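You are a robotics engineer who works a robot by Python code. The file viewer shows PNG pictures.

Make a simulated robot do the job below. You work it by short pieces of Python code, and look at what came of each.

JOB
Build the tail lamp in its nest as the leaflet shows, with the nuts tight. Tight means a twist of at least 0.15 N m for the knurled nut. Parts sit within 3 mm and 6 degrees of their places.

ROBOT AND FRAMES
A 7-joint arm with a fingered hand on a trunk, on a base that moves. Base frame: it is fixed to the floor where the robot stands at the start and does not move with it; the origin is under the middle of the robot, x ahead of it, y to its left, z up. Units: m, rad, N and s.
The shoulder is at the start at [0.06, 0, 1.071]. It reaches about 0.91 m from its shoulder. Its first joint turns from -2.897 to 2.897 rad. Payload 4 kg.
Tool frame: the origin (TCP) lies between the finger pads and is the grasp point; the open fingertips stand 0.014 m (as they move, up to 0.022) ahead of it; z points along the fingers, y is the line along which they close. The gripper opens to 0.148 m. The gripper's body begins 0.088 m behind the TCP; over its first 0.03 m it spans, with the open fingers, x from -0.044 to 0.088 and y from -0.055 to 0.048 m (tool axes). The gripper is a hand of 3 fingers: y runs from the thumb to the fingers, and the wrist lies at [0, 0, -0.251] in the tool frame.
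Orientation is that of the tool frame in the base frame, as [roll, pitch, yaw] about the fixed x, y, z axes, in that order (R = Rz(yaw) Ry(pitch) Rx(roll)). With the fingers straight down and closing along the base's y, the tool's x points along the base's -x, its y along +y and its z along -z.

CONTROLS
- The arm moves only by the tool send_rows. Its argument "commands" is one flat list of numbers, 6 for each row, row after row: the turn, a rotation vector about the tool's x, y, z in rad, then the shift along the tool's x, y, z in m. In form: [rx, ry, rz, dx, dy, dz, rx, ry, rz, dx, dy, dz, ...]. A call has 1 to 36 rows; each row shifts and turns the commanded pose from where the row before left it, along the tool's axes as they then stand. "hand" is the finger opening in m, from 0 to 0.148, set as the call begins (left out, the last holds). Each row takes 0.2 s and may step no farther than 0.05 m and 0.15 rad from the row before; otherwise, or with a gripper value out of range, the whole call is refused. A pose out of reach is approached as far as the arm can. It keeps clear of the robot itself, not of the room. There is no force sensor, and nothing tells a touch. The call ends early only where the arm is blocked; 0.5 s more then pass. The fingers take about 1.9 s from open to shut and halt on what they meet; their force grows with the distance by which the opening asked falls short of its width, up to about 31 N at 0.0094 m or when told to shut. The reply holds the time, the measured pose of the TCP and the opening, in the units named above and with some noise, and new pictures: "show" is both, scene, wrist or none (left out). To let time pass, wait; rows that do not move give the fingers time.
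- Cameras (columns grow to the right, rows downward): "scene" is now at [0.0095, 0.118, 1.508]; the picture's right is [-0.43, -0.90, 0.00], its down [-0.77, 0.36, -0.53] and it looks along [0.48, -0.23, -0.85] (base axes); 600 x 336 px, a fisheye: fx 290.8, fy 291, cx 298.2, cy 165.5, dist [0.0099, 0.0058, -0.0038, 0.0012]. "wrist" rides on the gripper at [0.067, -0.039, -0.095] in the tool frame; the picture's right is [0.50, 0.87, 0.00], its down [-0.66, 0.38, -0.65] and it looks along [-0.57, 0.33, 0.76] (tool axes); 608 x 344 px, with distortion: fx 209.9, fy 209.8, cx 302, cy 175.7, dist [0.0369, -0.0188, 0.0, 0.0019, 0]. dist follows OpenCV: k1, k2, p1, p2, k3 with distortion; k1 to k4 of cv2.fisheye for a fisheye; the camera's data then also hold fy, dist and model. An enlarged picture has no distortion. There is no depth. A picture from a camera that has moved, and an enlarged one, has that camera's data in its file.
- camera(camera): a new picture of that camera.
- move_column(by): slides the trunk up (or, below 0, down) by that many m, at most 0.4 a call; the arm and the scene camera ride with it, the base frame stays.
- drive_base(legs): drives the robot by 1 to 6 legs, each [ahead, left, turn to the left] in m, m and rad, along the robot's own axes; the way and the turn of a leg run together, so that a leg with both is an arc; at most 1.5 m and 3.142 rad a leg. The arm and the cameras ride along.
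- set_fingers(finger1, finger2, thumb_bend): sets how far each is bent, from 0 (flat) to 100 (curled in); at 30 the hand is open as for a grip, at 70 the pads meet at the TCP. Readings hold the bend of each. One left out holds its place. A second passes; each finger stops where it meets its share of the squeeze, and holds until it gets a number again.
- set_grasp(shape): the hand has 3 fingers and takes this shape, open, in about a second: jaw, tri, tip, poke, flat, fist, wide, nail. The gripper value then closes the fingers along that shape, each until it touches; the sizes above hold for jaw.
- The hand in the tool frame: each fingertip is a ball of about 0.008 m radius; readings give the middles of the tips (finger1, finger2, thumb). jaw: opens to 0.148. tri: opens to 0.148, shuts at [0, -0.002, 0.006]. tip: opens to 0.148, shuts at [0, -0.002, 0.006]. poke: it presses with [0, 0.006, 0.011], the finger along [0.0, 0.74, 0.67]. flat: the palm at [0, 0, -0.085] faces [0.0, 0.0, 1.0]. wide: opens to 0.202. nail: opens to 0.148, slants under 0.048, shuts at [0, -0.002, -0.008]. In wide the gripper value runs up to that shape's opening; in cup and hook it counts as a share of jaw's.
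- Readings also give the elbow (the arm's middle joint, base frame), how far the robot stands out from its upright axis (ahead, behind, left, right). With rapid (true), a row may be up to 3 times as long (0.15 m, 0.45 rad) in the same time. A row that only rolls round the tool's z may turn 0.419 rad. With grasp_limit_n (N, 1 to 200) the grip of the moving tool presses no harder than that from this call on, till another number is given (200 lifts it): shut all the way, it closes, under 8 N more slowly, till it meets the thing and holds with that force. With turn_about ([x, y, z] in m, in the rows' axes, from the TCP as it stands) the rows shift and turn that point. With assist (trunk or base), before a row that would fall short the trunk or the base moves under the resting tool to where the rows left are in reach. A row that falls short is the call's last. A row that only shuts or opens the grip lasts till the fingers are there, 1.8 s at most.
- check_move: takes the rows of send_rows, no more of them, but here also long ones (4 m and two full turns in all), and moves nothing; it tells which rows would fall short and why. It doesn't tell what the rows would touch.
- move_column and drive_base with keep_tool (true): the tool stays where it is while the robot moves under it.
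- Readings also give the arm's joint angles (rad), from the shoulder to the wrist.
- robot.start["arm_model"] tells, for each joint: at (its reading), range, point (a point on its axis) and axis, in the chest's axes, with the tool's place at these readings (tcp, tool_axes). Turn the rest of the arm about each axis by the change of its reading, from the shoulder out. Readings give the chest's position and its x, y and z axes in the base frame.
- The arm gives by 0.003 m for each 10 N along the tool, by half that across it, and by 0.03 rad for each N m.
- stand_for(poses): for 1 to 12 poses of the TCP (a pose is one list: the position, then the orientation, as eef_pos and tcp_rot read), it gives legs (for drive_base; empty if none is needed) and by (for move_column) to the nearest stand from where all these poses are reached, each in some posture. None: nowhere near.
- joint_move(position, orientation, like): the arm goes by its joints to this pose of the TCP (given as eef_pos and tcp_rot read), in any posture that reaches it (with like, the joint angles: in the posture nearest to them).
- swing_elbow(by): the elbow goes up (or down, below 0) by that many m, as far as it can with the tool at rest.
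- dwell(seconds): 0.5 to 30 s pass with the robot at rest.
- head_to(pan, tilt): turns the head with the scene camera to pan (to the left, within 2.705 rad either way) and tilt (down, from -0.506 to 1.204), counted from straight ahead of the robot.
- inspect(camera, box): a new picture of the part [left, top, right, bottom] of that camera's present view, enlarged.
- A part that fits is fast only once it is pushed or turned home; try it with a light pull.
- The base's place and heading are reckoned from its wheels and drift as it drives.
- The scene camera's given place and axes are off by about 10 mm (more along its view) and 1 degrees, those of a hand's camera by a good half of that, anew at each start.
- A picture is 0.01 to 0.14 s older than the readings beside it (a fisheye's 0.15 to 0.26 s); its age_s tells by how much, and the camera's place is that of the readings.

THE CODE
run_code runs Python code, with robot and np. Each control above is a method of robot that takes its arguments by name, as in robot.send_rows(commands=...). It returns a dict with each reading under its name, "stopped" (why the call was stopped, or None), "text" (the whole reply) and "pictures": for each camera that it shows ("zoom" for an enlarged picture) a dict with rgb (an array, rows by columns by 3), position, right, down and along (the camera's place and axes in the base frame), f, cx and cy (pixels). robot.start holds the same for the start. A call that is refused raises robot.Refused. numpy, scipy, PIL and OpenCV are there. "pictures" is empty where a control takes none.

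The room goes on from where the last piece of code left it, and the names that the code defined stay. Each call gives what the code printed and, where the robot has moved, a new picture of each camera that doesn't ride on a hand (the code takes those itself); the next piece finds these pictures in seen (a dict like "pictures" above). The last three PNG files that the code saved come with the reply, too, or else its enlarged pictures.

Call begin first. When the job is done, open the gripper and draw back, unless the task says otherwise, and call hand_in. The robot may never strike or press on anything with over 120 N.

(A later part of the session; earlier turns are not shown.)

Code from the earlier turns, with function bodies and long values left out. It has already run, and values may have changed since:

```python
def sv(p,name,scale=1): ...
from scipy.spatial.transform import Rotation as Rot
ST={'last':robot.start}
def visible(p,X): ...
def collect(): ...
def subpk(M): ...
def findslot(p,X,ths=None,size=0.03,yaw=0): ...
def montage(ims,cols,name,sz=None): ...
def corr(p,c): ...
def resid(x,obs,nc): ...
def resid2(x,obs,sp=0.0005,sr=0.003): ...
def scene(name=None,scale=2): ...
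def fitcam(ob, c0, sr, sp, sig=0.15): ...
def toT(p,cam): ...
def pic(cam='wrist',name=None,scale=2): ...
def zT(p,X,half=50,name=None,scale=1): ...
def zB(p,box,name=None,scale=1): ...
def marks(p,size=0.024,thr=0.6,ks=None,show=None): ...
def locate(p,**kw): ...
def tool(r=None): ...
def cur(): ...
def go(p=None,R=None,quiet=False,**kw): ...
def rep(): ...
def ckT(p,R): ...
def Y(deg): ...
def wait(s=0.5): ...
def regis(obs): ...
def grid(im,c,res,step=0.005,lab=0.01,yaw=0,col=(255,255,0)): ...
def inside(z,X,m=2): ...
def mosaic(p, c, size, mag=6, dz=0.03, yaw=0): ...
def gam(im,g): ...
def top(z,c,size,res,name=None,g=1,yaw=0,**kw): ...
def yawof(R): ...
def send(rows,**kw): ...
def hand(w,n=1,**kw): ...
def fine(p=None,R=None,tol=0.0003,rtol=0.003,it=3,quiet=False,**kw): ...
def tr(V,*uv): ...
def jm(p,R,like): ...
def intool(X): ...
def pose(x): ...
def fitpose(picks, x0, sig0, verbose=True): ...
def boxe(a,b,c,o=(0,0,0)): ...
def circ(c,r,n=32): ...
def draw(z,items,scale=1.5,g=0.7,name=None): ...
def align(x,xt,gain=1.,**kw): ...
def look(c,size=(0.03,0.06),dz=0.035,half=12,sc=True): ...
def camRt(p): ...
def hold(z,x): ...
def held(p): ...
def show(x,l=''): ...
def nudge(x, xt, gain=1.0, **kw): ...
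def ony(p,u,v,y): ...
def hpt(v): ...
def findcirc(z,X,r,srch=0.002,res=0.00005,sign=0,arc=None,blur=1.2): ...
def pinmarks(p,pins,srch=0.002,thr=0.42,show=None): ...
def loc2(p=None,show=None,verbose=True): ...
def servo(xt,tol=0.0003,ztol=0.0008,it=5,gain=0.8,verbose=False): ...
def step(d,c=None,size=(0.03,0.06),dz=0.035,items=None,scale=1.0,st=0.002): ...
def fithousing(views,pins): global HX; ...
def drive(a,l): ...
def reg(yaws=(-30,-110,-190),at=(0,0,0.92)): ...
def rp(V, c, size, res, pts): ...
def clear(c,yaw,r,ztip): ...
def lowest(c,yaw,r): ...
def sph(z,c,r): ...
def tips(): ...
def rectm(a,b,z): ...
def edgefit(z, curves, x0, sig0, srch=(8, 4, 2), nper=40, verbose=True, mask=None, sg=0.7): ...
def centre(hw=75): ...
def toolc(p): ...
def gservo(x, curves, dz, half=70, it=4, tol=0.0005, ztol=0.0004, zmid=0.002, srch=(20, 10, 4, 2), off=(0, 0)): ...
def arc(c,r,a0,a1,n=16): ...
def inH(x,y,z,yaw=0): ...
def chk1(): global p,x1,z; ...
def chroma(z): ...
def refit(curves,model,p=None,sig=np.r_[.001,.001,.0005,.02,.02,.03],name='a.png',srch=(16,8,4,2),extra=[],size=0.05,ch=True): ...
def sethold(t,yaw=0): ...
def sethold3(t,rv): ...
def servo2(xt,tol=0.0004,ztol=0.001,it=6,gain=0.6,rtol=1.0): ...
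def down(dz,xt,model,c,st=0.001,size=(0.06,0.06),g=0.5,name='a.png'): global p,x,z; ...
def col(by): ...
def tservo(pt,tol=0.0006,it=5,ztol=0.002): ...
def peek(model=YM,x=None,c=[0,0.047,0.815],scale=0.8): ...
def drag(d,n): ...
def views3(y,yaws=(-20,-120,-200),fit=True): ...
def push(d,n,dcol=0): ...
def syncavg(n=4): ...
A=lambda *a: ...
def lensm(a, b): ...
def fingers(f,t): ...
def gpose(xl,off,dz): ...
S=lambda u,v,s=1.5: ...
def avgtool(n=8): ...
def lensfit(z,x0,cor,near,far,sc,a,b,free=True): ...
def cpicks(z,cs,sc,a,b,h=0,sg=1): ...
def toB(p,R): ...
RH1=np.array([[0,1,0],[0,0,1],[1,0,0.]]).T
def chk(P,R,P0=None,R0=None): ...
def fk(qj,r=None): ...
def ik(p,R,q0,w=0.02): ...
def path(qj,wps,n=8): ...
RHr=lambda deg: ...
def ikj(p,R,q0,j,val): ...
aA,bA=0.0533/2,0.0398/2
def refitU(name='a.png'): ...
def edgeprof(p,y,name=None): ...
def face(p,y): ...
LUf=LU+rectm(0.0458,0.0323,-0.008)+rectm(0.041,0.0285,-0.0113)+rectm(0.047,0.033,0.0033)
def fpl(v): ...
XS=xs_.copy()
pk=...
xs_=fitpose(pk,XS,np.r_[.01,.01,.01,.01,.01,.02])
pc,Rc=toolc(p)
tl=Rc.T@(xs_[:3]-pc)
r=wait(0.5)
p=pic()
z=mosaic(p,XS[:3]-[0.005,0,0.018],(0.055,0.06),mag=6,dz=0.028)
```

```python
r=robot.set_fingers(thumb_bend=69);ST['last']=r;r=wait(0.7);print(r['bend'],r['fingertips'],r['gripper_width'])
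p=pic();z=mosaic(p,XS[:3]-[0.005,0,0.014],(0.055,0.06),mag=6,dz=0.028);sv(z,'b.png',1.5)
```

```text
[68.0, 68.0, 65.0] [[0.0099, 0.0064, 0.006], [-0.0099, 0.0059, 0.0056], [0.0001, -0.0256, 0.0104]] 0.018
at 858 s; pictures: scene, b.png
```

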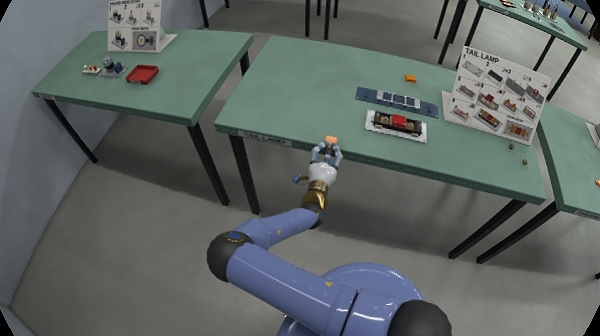

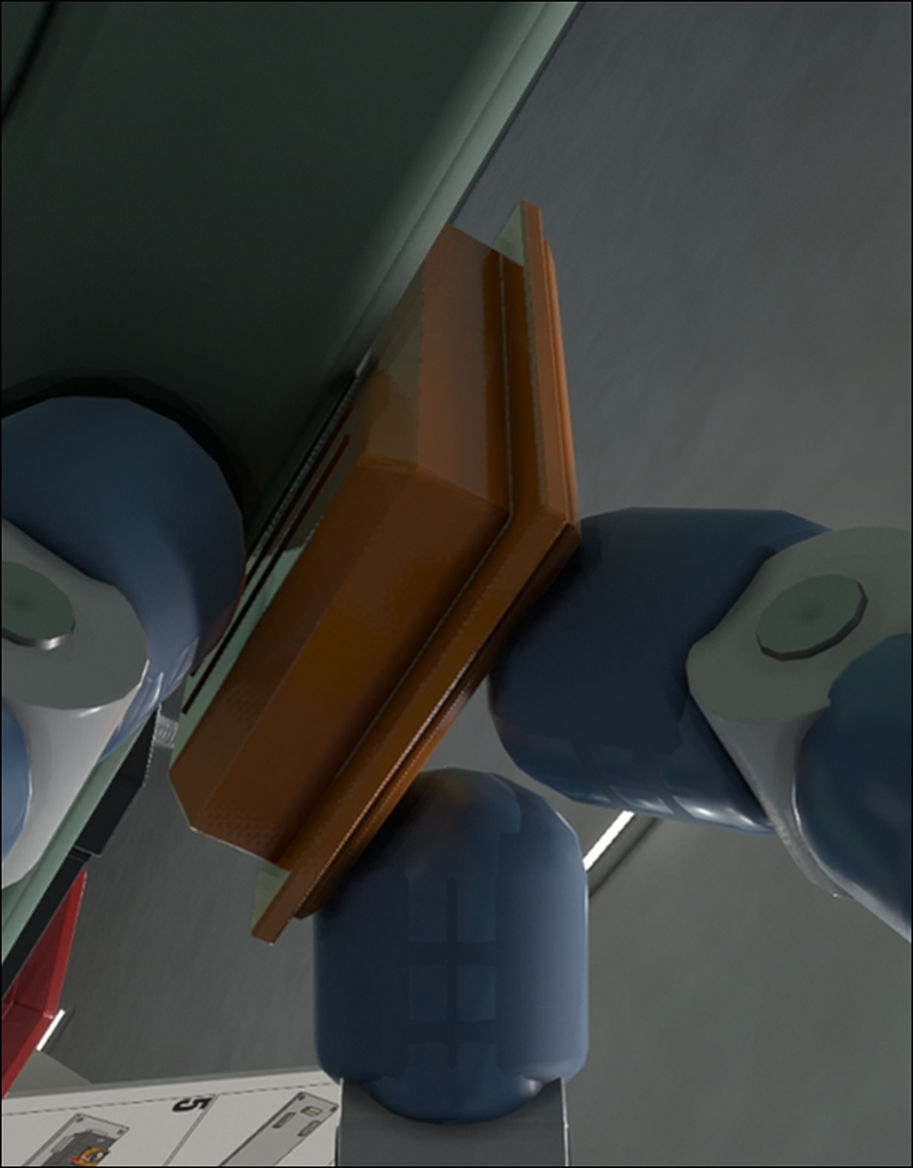

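```python
pk=cpicks(z,[(1,1,523,200),(-1,1,547,506),(-1,-1,251,933)],1.5,aA,bA,-.0015)+cpicks(z,[(1,1,540,209),(-1,1,570,518),(-1,-1,272,944)],1.5,aA,bA,0)+cpicks(z,[(-1,1,418,472),(-1,-1,190,828)],1.5,.0229,.0161,-.008,2)+cpicks(z,[(-1,1,362,458),(-1,-1,168,772)],1.5,.0205,.0142,-.0113,2)
xs_=fitpose(pk,XS,np.r_[.01,.01,.01,.02,.05,.05])
pc,Rc=toolc(p);tl=Rc.T@(xs_[:3]-pc);print('in tool',tl,'tool',pc,tool()[0])
r=robot.set_fingers(thumb_bend=59);ST['last']=r;r=wait(0.7);print(r['bend'],r['fingertips'],r['gripper_width']);rep()
p=pic();z=mosaic(p,XS[:3]-[0.005,0,0.014],(0.055,0.06),mag=6,dz=0.028);sv(z,'b.png',1.5)
```

```text
pos [-149.    218.45  811.03] rot deg [-0.1  -1.49 -2.84] sd [0.23 0.13 0.08] [0.14 0.12 0.11] res [ 0.5 -0.2  0.1 -0.3 -0.2  1.2 -0.6 -0.2 -1.3 -0.9 -1.8 -0.8  2.   1.6  2.6  0.6  0.8  0.2  1.1  0.1]
in tool [ 0.0003 -0.0027  0.0281] tool [-0.1771  0.2182  0.8142] [-0.1766  0.216   0.8147]
[68.0, 68.0, 59.0] [[0.0099, 0.0064, 0.006], [-0.0099, 0.0059, 0.0056], [0.0, -0.0338, 0.0088]] 0.0271
t 859.8 T [-0.1752  0.2165  0.8197] err [-1.8 -1.3  1.5] rot [ 0.  7. -2.] w 0.0271 bend [68.0, 68.0, 59.0] j7 0.579
at 860 s; pictures: scene, b.png
```

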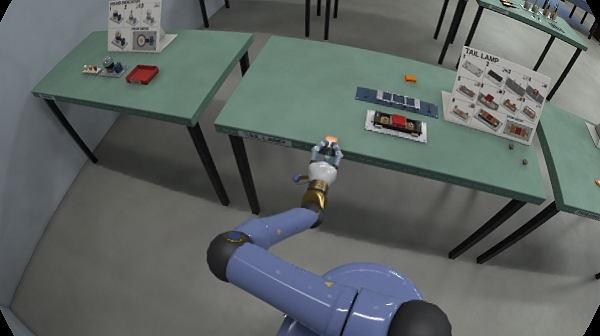

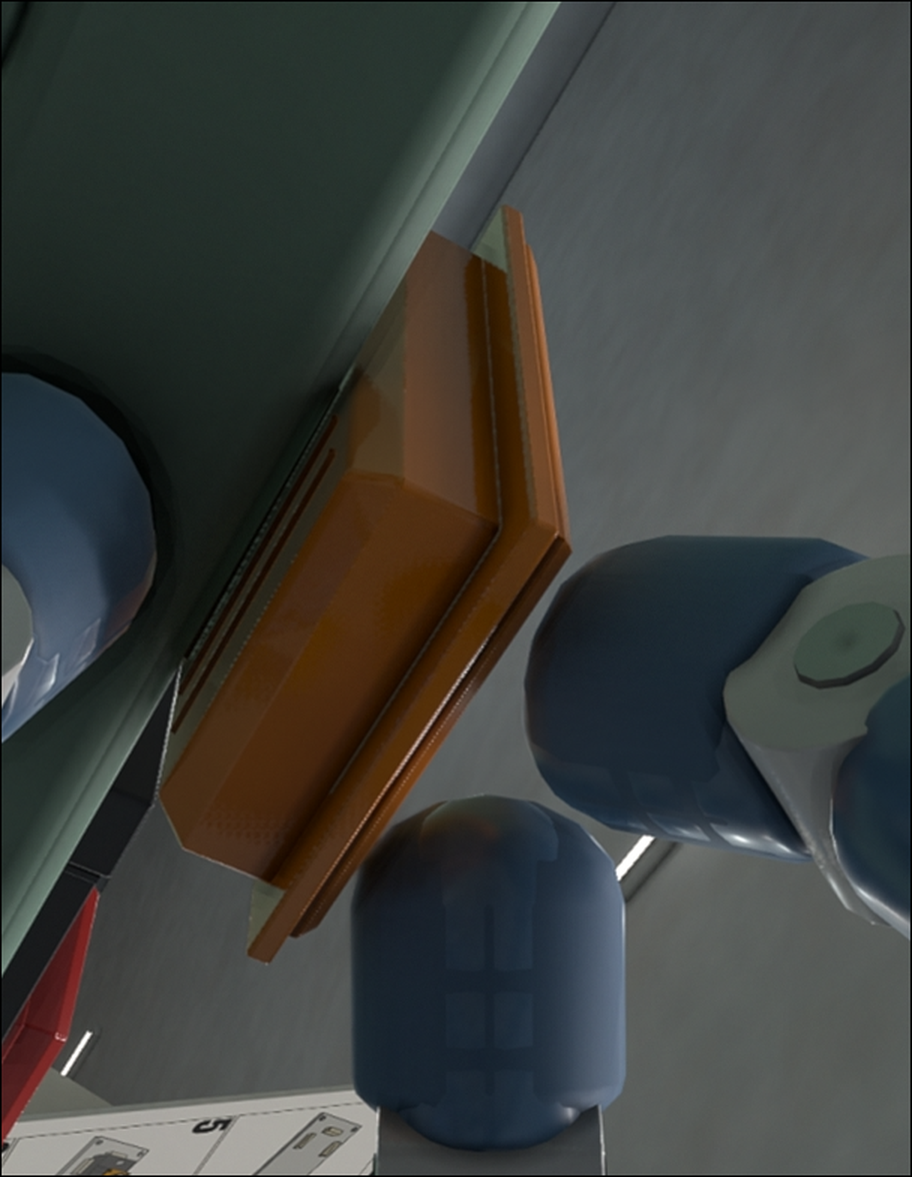

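```python
go(cur()[0]+[-0.007,0,0.001],step=0.002,quiet=True);r=wait(0.7);rep();print(r['fingertips'])
r=robot.set_fingers(thumb_bend=60);ST['last']=r;r=wait(0.7);print(r['bend'],r['fingertips'],r['gripper_width'])
p=pic();z=mosaic(p,XS[:3]-[0.005,0,0.014],(0.055,0.06),mag=6,dz=0.028);sv(z,'b.png',1.5)
```

```text
t 861.7 T [-0.1799  0.2156  0.8185] err [ 0.5 -2.2 -0.7] rot [-1.  6. -4.] w 0.0217 bend [68.0, 68.0, 59.0] j7 0.581
[[0.0099, 0.0064, 0.006], [-0.0099, 0.0059, 0.0056], [-0.0001, -0.029, 0.0052]]
[68.0, 68.0, 60.0] [[0.0099, 0.0064, 0.006], [-0.0099, 0.0059, 0.0056], [-0.0001, -0.0266, 0.0063]] 0.0198
at 863 s; pictures: scene, b.png
```

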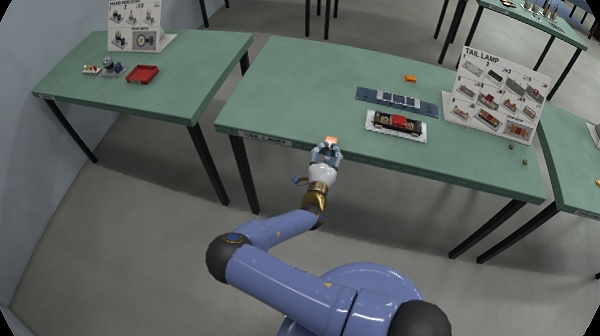

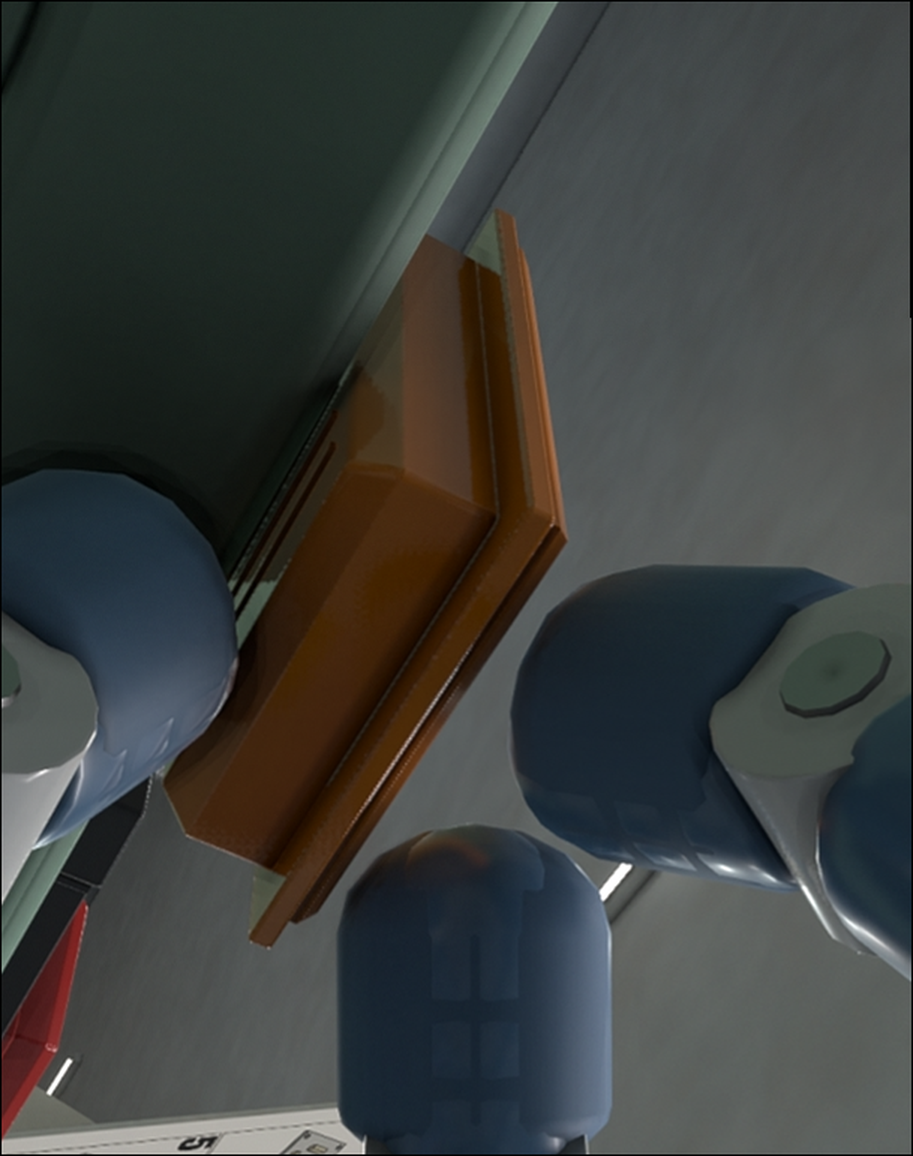

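```python
def sidefit(z,p,P,sc=1.5,x0=None):
    pk=cpicks(z,[(1,1)+P[0],(-1,1)+P[2],(-1,-1)+P[4]],sc,aA,bA,-.0015)+cpicks(z,[(1,1)+P[1],(-1,1)+P[3],(-1,-1)+P[5]],sc,aA,bA,0)+cpicks(z,[(-1,1)+P[6],(-1,-1)+P[7]],sc,.0229,.0161,-.008,2)
    x=fitpose(pk,XS if x0 is None else x0,np.r_[.01,.01,.01,.05,.1,.05])
    pc,Rc=toolc(p);tl=Rc.T@(x[:3]-pc);print('in tool',tl,'tool',pc,tool()[0]);return x,tl
xs_,tl=sidefit(z,p,[(497,208),(514,217),(534,510),(556,522),(249,938),(270,949),(404,473),(188,834)])
d=np.array([tl[2]-0.0262,tl[0],tl[1]+0.0065]);print(d)
go(cur()[0]+d,step=0.0015,quiet=True);r=wait(0.7);rep();print(r['fingertips'])
p=pic();z=mosaic(p,XS[:3]-[0.005,0,0.014],(0.055,0.06),mag=6,dz=0.028);sv(z,'b.png',1.5)
```

```text
pos [-149.09  217.34  810.95] rot deg [-0.16  0.13 -2.8 ] sd [0.24 0.13 0.09] [0.15 0.12 0.12] res [ 0.6 -0.1 -0.  -0.5  0.   1.1 -0.5 -0.2 -0.9 -1.4 -1.6 -1.2  2.6  3.4  2.1  1.2]
in tool [ 0.0004 -0.0062  0.0324] tool [-0.1814  0.217   0.8173] [-0.1799  0.2156  0.8185]
[0.0062 0.0004 0.0003]
t 865.1 T [-0.1752  0.2164  0.8189] err [-1.  -1.9 -0.6] rot [ 1.  3. -1.] w 0.0198 bend [68.0, 68.0, 60.0] j7 0.576
[[0.0099, 0.0064, 0.006], [-0.0099, 0.0059, 0.0056], [-0.0001, -0.0266, 0.0063]]
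at 865 s; pictures: scene, b.png
```

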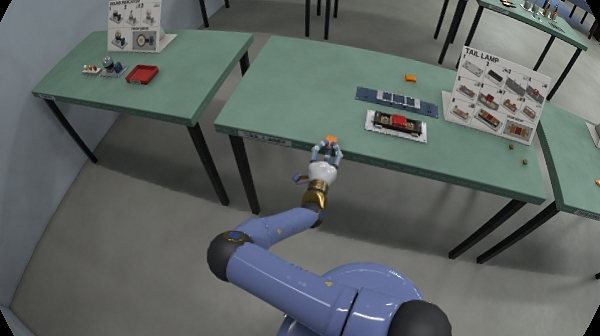

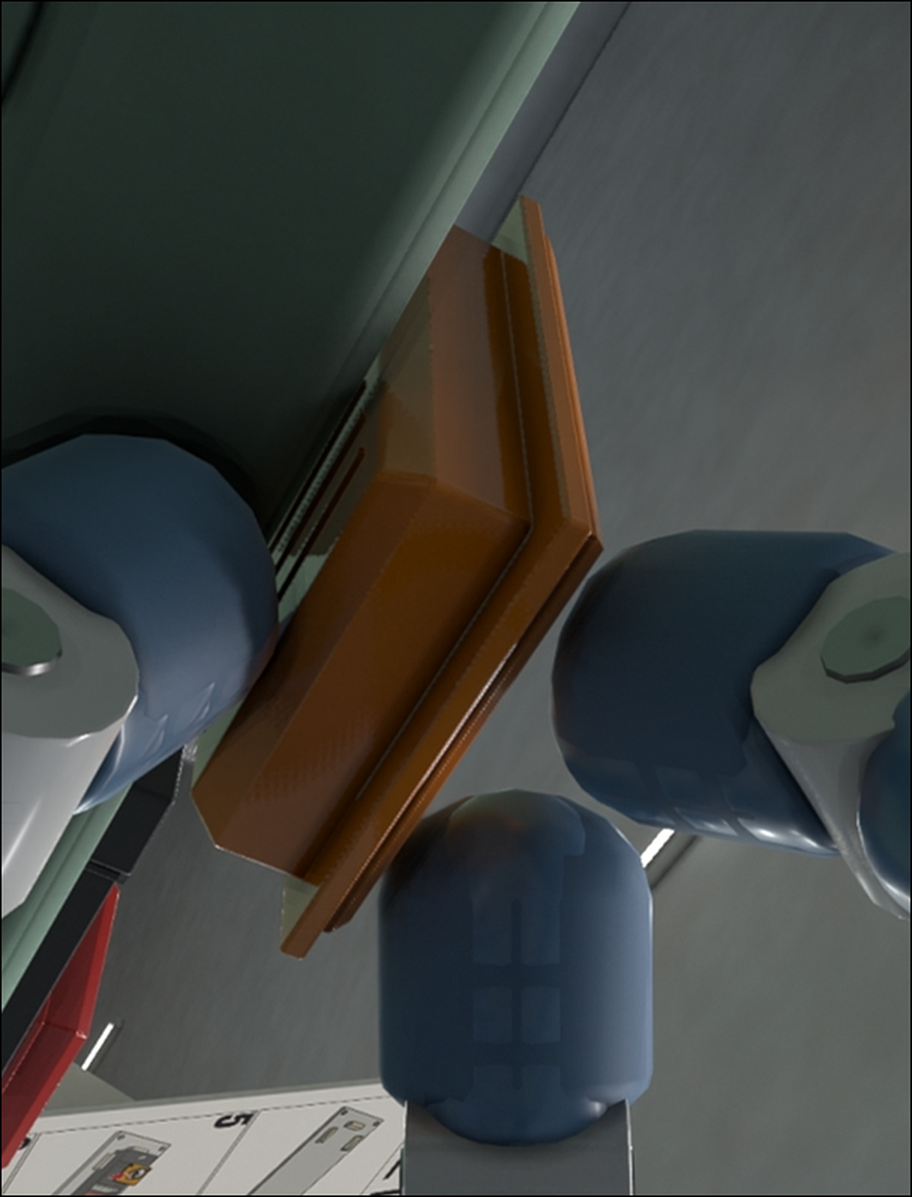

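```python
xs_,tl=sidefit(z,p,[(522,195),(539,204),(569,518),(592,530),(280,949),(302,960),(436,483),(216,846)])
col(0.004);r=ST['last'];rep();print(r['fingertips'])
p=pic();z=mosaic(p,XS[:3]-[0.005,0,0.010],(0.055,0.06),mag=6,dz=0.028);sv(z,'b.png',1.5)
```

```text
pos [-146.32  217.68  811.51] rot deg [-0.25  1.2  -3.  ] sd [0.23 0.13 0.08] [0.15 0.12 0.11] res [ 0.5 -0.1  0.2 -0.2  0.2  1.3 -0.4 -0.2 -1.1 -1.3 -1.8 -1.2  2.4  2.6  2.4  0.7]
in tool [-0.0003 -0.0068  0.0281] tool [-0.1744  0.2181  0.8185] [-0.1752  0.2164  0.8189]
t 866.4 T [-0.1747  0.2168  0.8244] err [-0.4 -1.4  0.9] rot [ 1.  3. -1.] w 0.0198 bend [68.0, 68.0, 60.0] j7 0.578
[[0.0099, 0.0064, 0.006], [-0.0099, 0.0059, 0.0056], [-0.0001, -0.0266, 0.0063]]
at 866 s; pictures: scene, b.png
```

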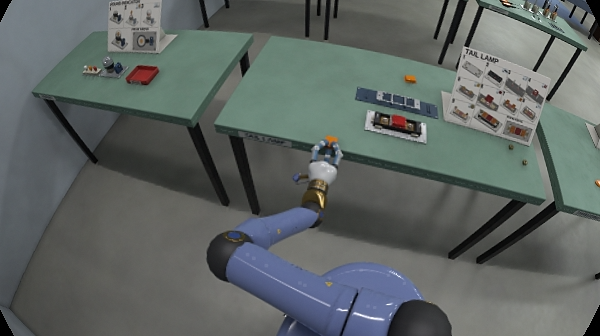

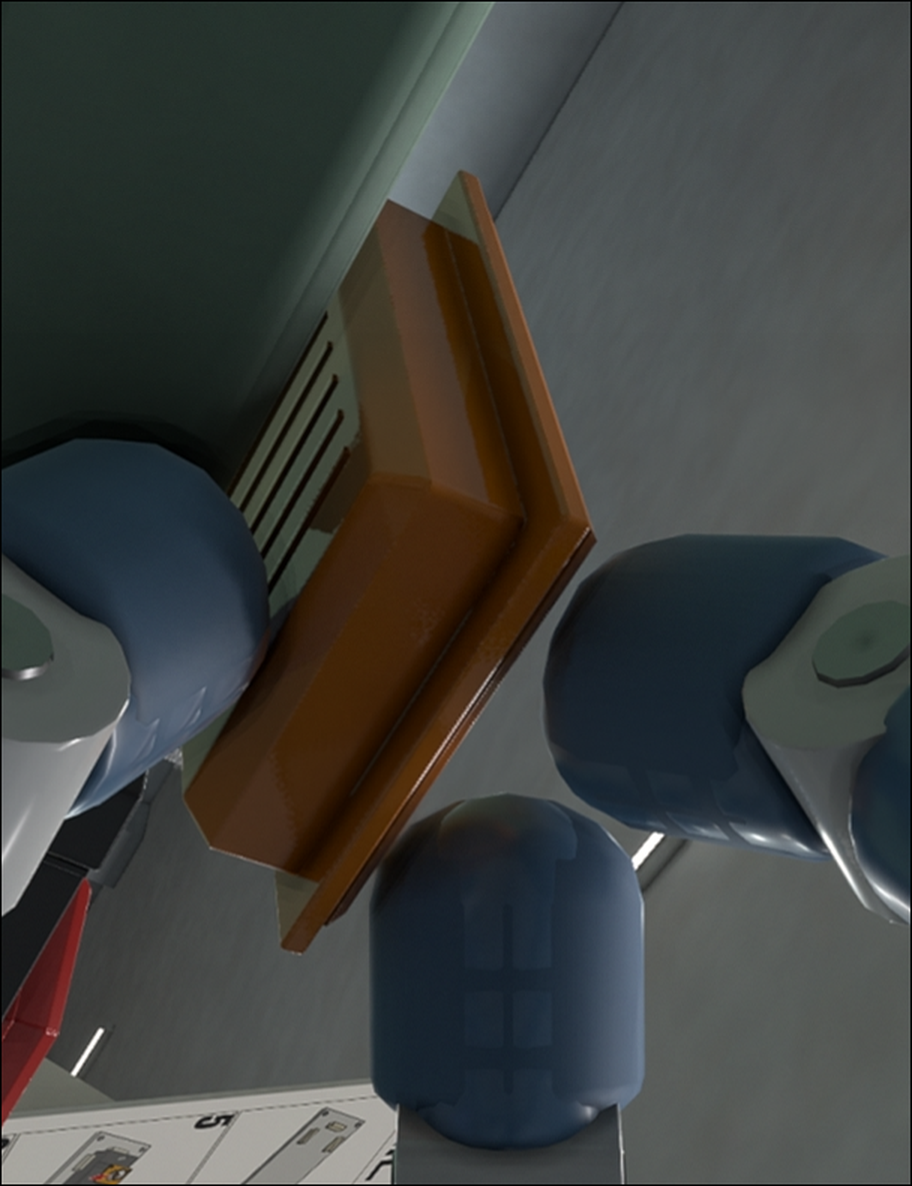

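```python
col(0.002)
for tb in(61.5,63,64.5,66,68):
    r=robot.set_fingers(thumb_bend=tb);ST['last']=r;print(tb,r['bend'],r['fingertips'],r['gripper_width'])
r=wait(0.5);rep()
p=pic();z=mosaic(p,XS[:3]-[0.005,0,0.004],(0.055,0.06),mag=6,dz=0.028);sv(z,'b.png',1.5)
```

```text
61.5 [68.0, 68.0, 61.0] [[0.0099, 0.0064, 0.006], [-0.0099, 0.0059, 0.0056], [-0.0003, -0.0247, 0.006]] 0.0181
63 [68.0, 68.0, 63.0] [[0.0099, 0.0064, 0.006], [-0.0099, 0.0059, 0.0056], [0.0001, -0.0212, 0.0064]] 0.0138
64.5 [67.0, 67.0, 65.0] [[0.0095, 0.0068, 0.0064], [-0.0092, 0.0066, 0.0071], [0.0003, -0.0192, 0.0066]] 0.0132
66 [67.0, 67.0, 65.0] [[0.012, 0.0075, 0.0062], [-0.01, 0.008, 0.0065], [-0.0004, -0.0166, 0.0061]] 0.0129
68 [67.0, 68.0, 67.0] [[0.0101, 0.0059, 0.0069], [-0.01, 0.0059, 0.0065], [0.0006, -0.019, 0.009]] 0.0124
t 872.8 T [-0.1744  0.2156  0.8259] err [-0.2 -2.6  0.4] rot [ 0.  5. -1.] w 0.0124 bend [67.0, 68.0, 67.0] j7 0.583
at 873 s; pictures: scene, b.png
```

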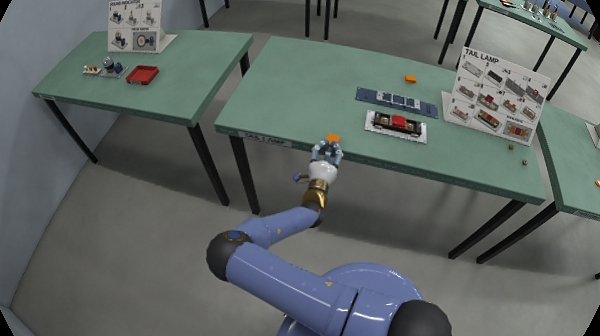

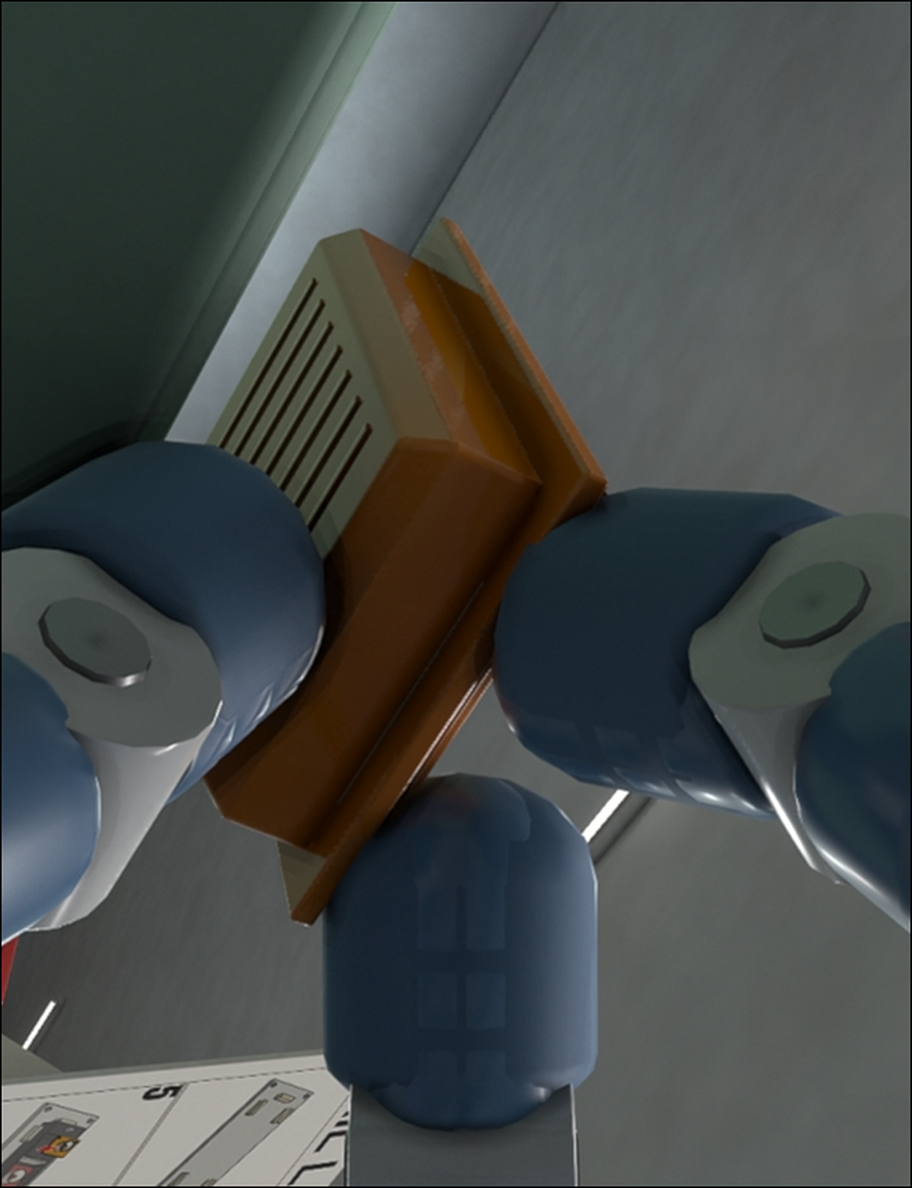

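```python
pk=cpicks(z,[(1,1,443,216),(-1,1,587,474),(-1,-1,292,915)],1.5,aA,bA,-.0015)+cpicks(z,[(1,1,457,225),(-1,1,606,486),(-1,-1,313,925)],1.5,aA,bA,0)+cpicks(z,[(1,1,359,229),(-1,1,456,445),(-1,-1,224,817)],1.5,.0229,.0161,-.008,2)+cpicks(z,[(1,1,320,241),(-1,1,399,438)],1.5,.0205,.0142,-.0113,2)
xs_=fitpose(pk,XS,np.r_[.01,.01,.01,.2,.5,.2])
pc,Rc=toolc(p);tl=Rc.T@(xs_[:3]-pc);print('in tool',tl,'tool',pc,tool()[0])
R,t=pose(xs_)
for nm,tp in zip(('f1','f2','th'),ST['last']['fingertips']): print(nm,(R.T@(pc+Rc@np.array(tp)-t)*1000).round(1),(pc+Rc@np.array(tp)).round(4))
```

```text
pos [-140.37  213.71  821.17] rot deg [  1.94   5.88 -10.06] sd [0.26 0.14 0.09] [0.16 0.12 0.12] res [-0.5 -0.3 -0.2 -0.6 -0.2  1.3 -0.3 -0.9 -0.5 -2.3 -2.4 -1.1  1.4  1.1  2.2  3.5  3.2  0.8  0.8  0.6  0.4  1.7]
in tool [-0.004  -0.0032  0.0343] tool [-0.1746  0.2178  0.8245] [-0.1744  0.2156  0.8259]
f1 [-30.2   9.4   5.9] [-0.1677  0.2279  0.8304]
f2 [-27.1 -10.5   6.7] [-0.1681  0.2078  0.8304]
th [-24.   -0.3 -18.3] [-0.1657  0.2183  0.8055]
at 873 s; pictures: none, as the robot has not moved
```

```python
hold(z,xs_)
go(cur()[0]+[-0.004,0,-0.002],step=0.002,quiet=True);wait(0.5)
col(-0.0055)
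go(cur()[0]+[-0.005,0,0],step=0.002,quiet=True);r=wait(0.6);rep();print(r['fingertips'])
p=pic();x=held(p);z=mosaic(p,x[:3]-[0.012,0,0.018],(0.065,0.07),mag=6,dz=0.028);sv(z,'b.png',1.3);draw(z,[(LUf,x,(0,255,0))],scale=1.3,name='a.png');print(x)
```

```text
t 877.0 T [-0.1841  0.2166  0.8172] err [-0.9 -1.7 -0.8] rot [ 0.  5. -2.] w 0.0124 bend [67.0, 68.0, 67.0] j7 0.571
[[0.0101, 0.0059, 0.0069], [-0.01, 0.0059, 0.0065], [0.0006, -0.019, 0.009]]
[-0.1498  0.2162  0.8142  0.0329  0.1033 -0.1743]
at 877 s; pictures: scene, b.png, a.png
```

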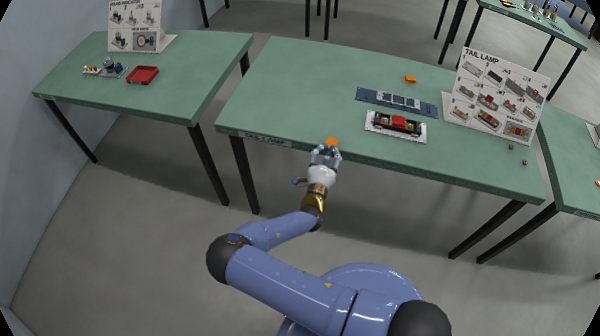

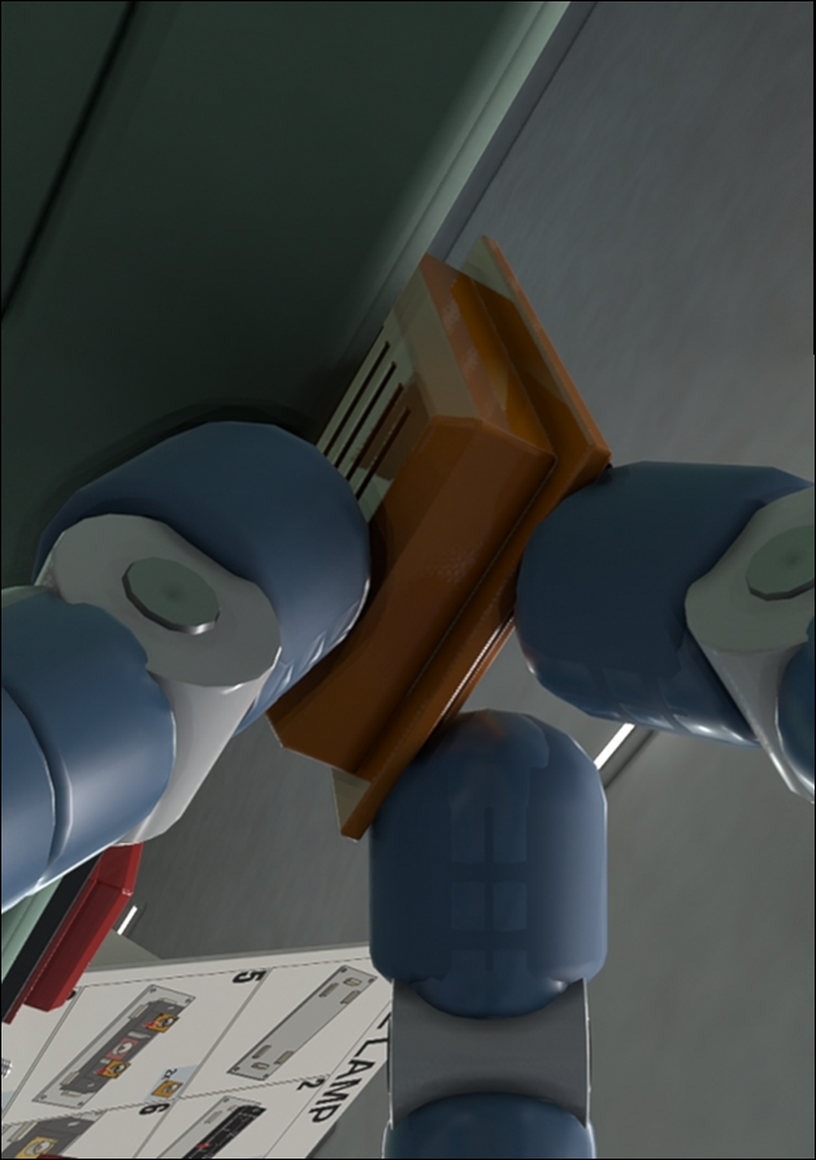

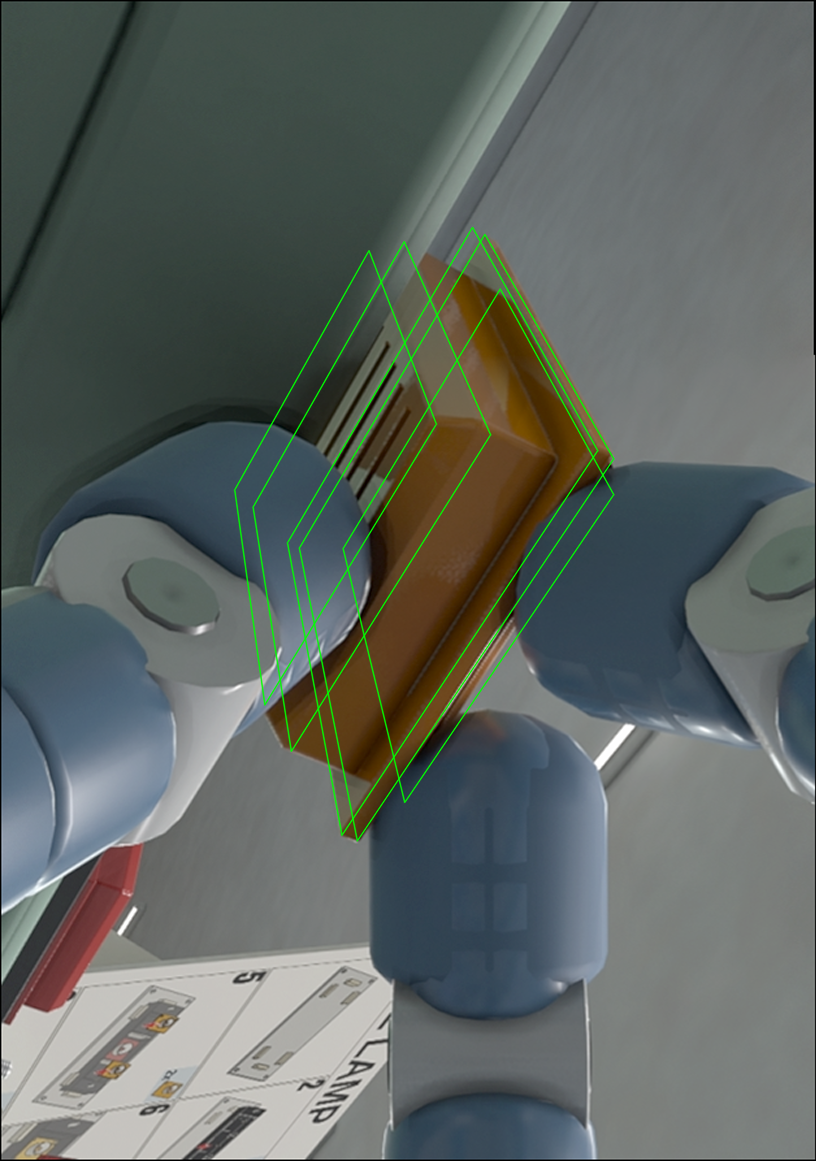

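```python
for tb in(65,63.5,62,60.5,59):
    r=robot.set_fingers(thumb_bend=tb);ST['last']=r;print(tb,r['bend'],r['fingertips'],r['gripper_width'])
r=wait(0.5);rep()
p=pic();z=mosaic(p,x[:3]-[0.01,0,0.018],(0.06,0.065),mag=6,dz=0.028);sv(z,'b.png',1.5)
```

```text
65 [68.0, 70.0, 64.0] [[0.0099, 0.006, 0.0063], [-0.0096, 0.0029, 0.0043], [0.0001, -0.023, 0.0078]] 0.0154
63.5 [68.0, 70.0, 63.0] [[0.0099, 0.006, 0.0063], [-0.0096, 0.0029, 0.0043], [-0.0002, -0.0209, 0.0066]] 0.0141
62 [68.0, 70.0, 62.0] [[0.0099, 0.006, 0.0063], [-0.0096, 0.0029, 0.0043], [0.0006, -0.0227, 0.0062]] 0.0155
60.5 [68.0, 70.0, 60.0] [[0.0099, 0.006, 0.0063], [-0.0089, 0.0028, 0.0034], [0.0, -0.0271, 0.0067]] 0.0189
59 [68.0, 70.0, 59.0] [[0.0099, 0.006, 0.0063], [-0.0089, 0.0028, 0.0034], [0.0, -0.0278, 0.0065]] 0.0209
t 882.0 T [-0.1841  0.2166  0.8172] err [-0.9 -1.7 -0.8] rot [ 0.  5. -2.] w 0.0209 bend [68.0, 70.0, 59.0] j7 0.569
at 882 s; pictures: scene, b.png
```

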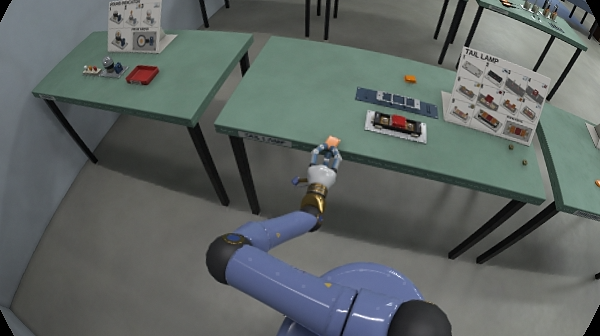

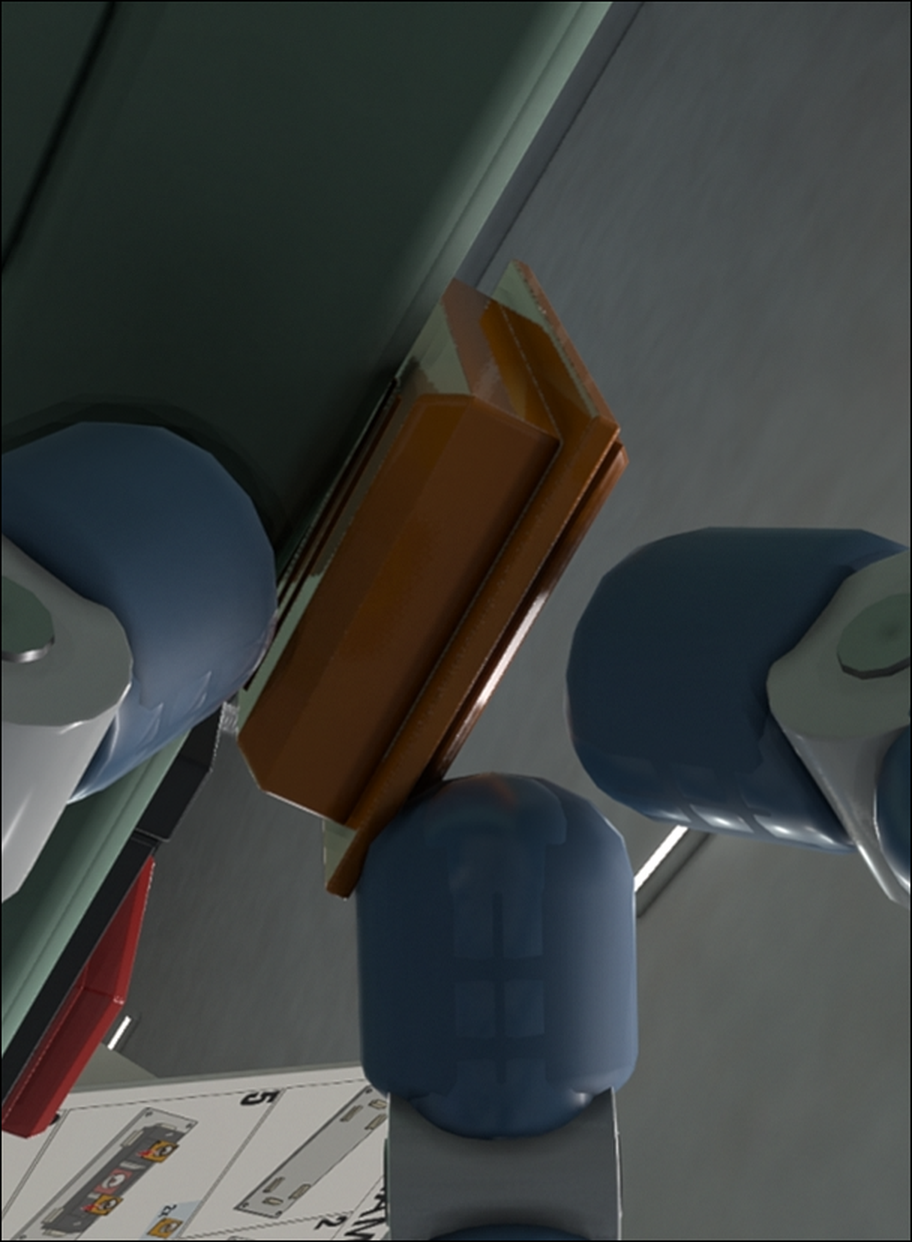

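```python
pk=cpicks(z,[(1,1,513,260),(-1,1,600,418),(-1,-1,326,890)],1.5,aA,bA,-.0015)+cpicks(z,[(1,1,527,267),(-1,1,620,428),(-1,-1,347,899)],1.5,aA,bA,0)+cpicks(z,[(1,1,453,278),(-1,1,471,395),(-1,-1,264,790)],1.5,.0229,.0161,-.008,2)+cpicks(z,[(-1,1,420,394),(-1,-1,238,742)],1.5,.0205,.0142,-.0113,2)
xs_=fitpose(pk,XS,np.r_[.01,.01,.01,.2,.5,.4])
pc,Rc=toolc(p);tl=Rc.T@(xs_[:3]-pc);print('in tool',tl,'tool',pc,tool()[0])
R,t=pose(xs_)
for nm,tp in zip(('f1','f2','th'),ST['last']['fingertips']): print(nm,(R.T@(pc+Rc@np.array(tp)-t)*1000).round(1),(pc+Rc@np.array(tp)).round(4))
r=robot.set_fingers(finger1=66,finger2=66);ST['last']=r;r=wait(0.5);print(r['bend'],r['fingertips'])
```

```text
pos [-147.45  214.93  813.21] rot deg [ -0.15  -1.39 -14.63] sd [0.26 0.14 0.09] [0.15 0.12 0.12] res [ 1.2  0.1 -0.5 -1.4  0.2  0.6  1.5  0.7 -0.9 -1.1 -1.7 -0.2 -6.1 -2.2  3.2  3.7  1.8  0.4  0.6  1.7  0.8 -1.2]
in tool [-0.0052 -0.0042  0.0366] tool [-0.184   0.2202  0.8176] [-0.1841  0.2166  0.8172]
f1 [-32.8   7.   11.1] [-0.1777  0.2301  0.8235]
f2 [-31.  -11.9   7.9] [-0.1806  0.2113  0.8204]
th [-31.1  -2.6 -22.7] [-0.1777  0.2201  0.7898]
[66.0, 66.0, 59.0] [[0.0141, 0.0078, 0.0057], [-0.0126, 0.0089, 0.0058], [0.0, -0.0278, 0.0065]]
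at 883 s; pictures: scene
```

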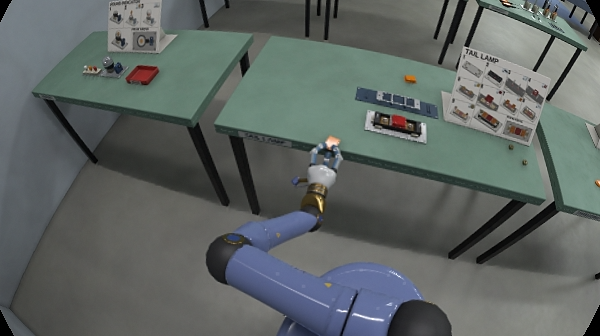

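```python
RHy=lambda deg,R=RH1:Rot.from_euler('z',deg,degrees=True).as_matrix()@R
go(cur()[0]+[-0.004,0,0.002],step=0.002,quiet=True)
r=robot.set_fingers(finger1=68,finger2=68,thumb_bend=58);ST['last']=r
go(cur()[0]+[0,0.005,0],RHy(-14),rstep=0.03,quiet=True);r=wait(0.7);rep();print(r['fingertips'],r['joint angles'])
XS=xs_.copy();XS[3:5]=0
p=pic();z=mosaic(p,XS[:3]-[0.01,0,0.018],(0.06,0.065),mag=6,dz=0.028);sv(z,'b.png',1.5)
```

```text
t 888.1 T [-0.1869  0.2207  0.8205] err [ 0.4 -2.5  0.5] rot [-2.  4. -3.] w 0.0248 bend [68.0, 68.0, 57.0] j7 0.091
[[0.0098, 0.0055, 0.0061], [-0.0105, 0.0065, 0.0063], [-0.0002, -0.0316, 0.006]] [-1.374, 1.651, -0.71, 1.621, 1.609, -0.852, 0.091]
at 888 s; pictures: scene, b.png
```

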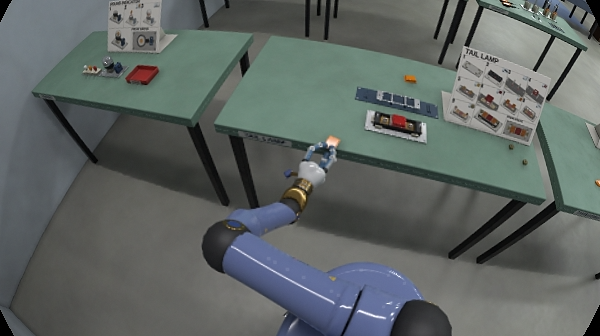

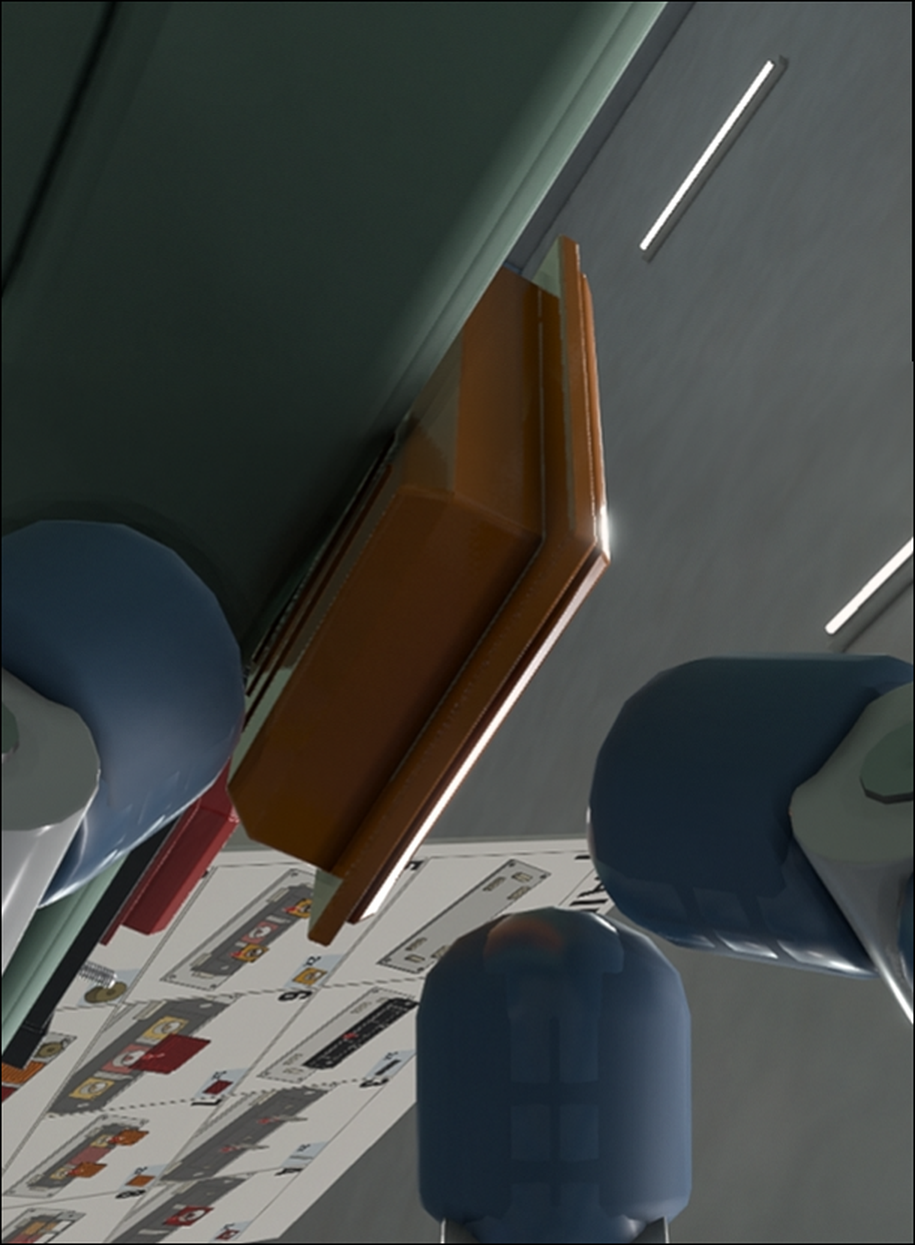

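```python
xs_,tl=sidefit(z,p,[(561,236),(578,244),(574,529),(596,541),(308,938),(328,947),(454,497),(249,837)])
pc,Rc=toolc(p)
d=Rc@np.array([tl[0],tl[1]+0.0075,tl[2]-0.029]);print(d)
go(cur()[0]+d,step=0.002,quiet=True);r=wait(0.7);rep();th0=r['fingertips'][2];print(th0)
for i in range(5):
    go(cur()[0]+Rc[:,2]*0.001,quiet=True);r=wait(0.6);print(i,tool()[0],cur()[0],r['fingertips'])
    if r['fingertips'][2]!=th0: break
p=pic();z=mosaic(p,XS[:3]-[0.01,0,0.018],(0.06,0.065),mag=6,dz=0.028);sv(z,'b.png',1.5)
```

```text
pos [-146.36  213.91  811.01] rot deg [ -0.44  -0.11 -14.71] sd [0.24 0.2  0.09] [0.16 0.12 0.12] res [ 0.7 -0.4  0.4 -0.1 -0.   0.4 -0.7  0.1 -1.1 -1.1 -1.6 -0.6  2.   1.9  2.5  1.2]
in tool [ 0.0003 -0.0082  0.0412] tool [-0.1863  0.2237  0.8193] [-0.1869  0.2207  0.8205]
[ 0.0119 -0.0027 -0.0008]
t 890.4 T [-0.1766  0.2187  0.8192] err [-1.3 -1.8 -0. ] rot [-2.  4. -3.] w 0.0248 bend [68.0, 68.0, 57.0] j7 0.087
[-0.0002, -0.0316, 0.006]
0 [-0.1767  0.2185  0.8202] [-0.1744  0.2203  0.8192] [[0.0098, 0.0055, 0.0061], [-0.0105, 0.0065, 0.0063], [-0.0002, -0.0316, 0.006]]
1 [-0.1751  0.217   0.8202] [-0.1734  0.2201  0.8192] [[0.0098, 0.0055, 0.0061], [-0.0105, 0.0065, 0.0063], [-0.0002, -0.0316, 0.006]]
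2 [-0.1752  0.2183  0.8198] [-0.1724  0.2198  0.8192] [[0.0098, 0.0055, 0.0061], [-0.0105, 0.0065, 0.0063], [-0.001, -0.031, 0.0052]]
at 893 s; pictures: scene, b.png
```

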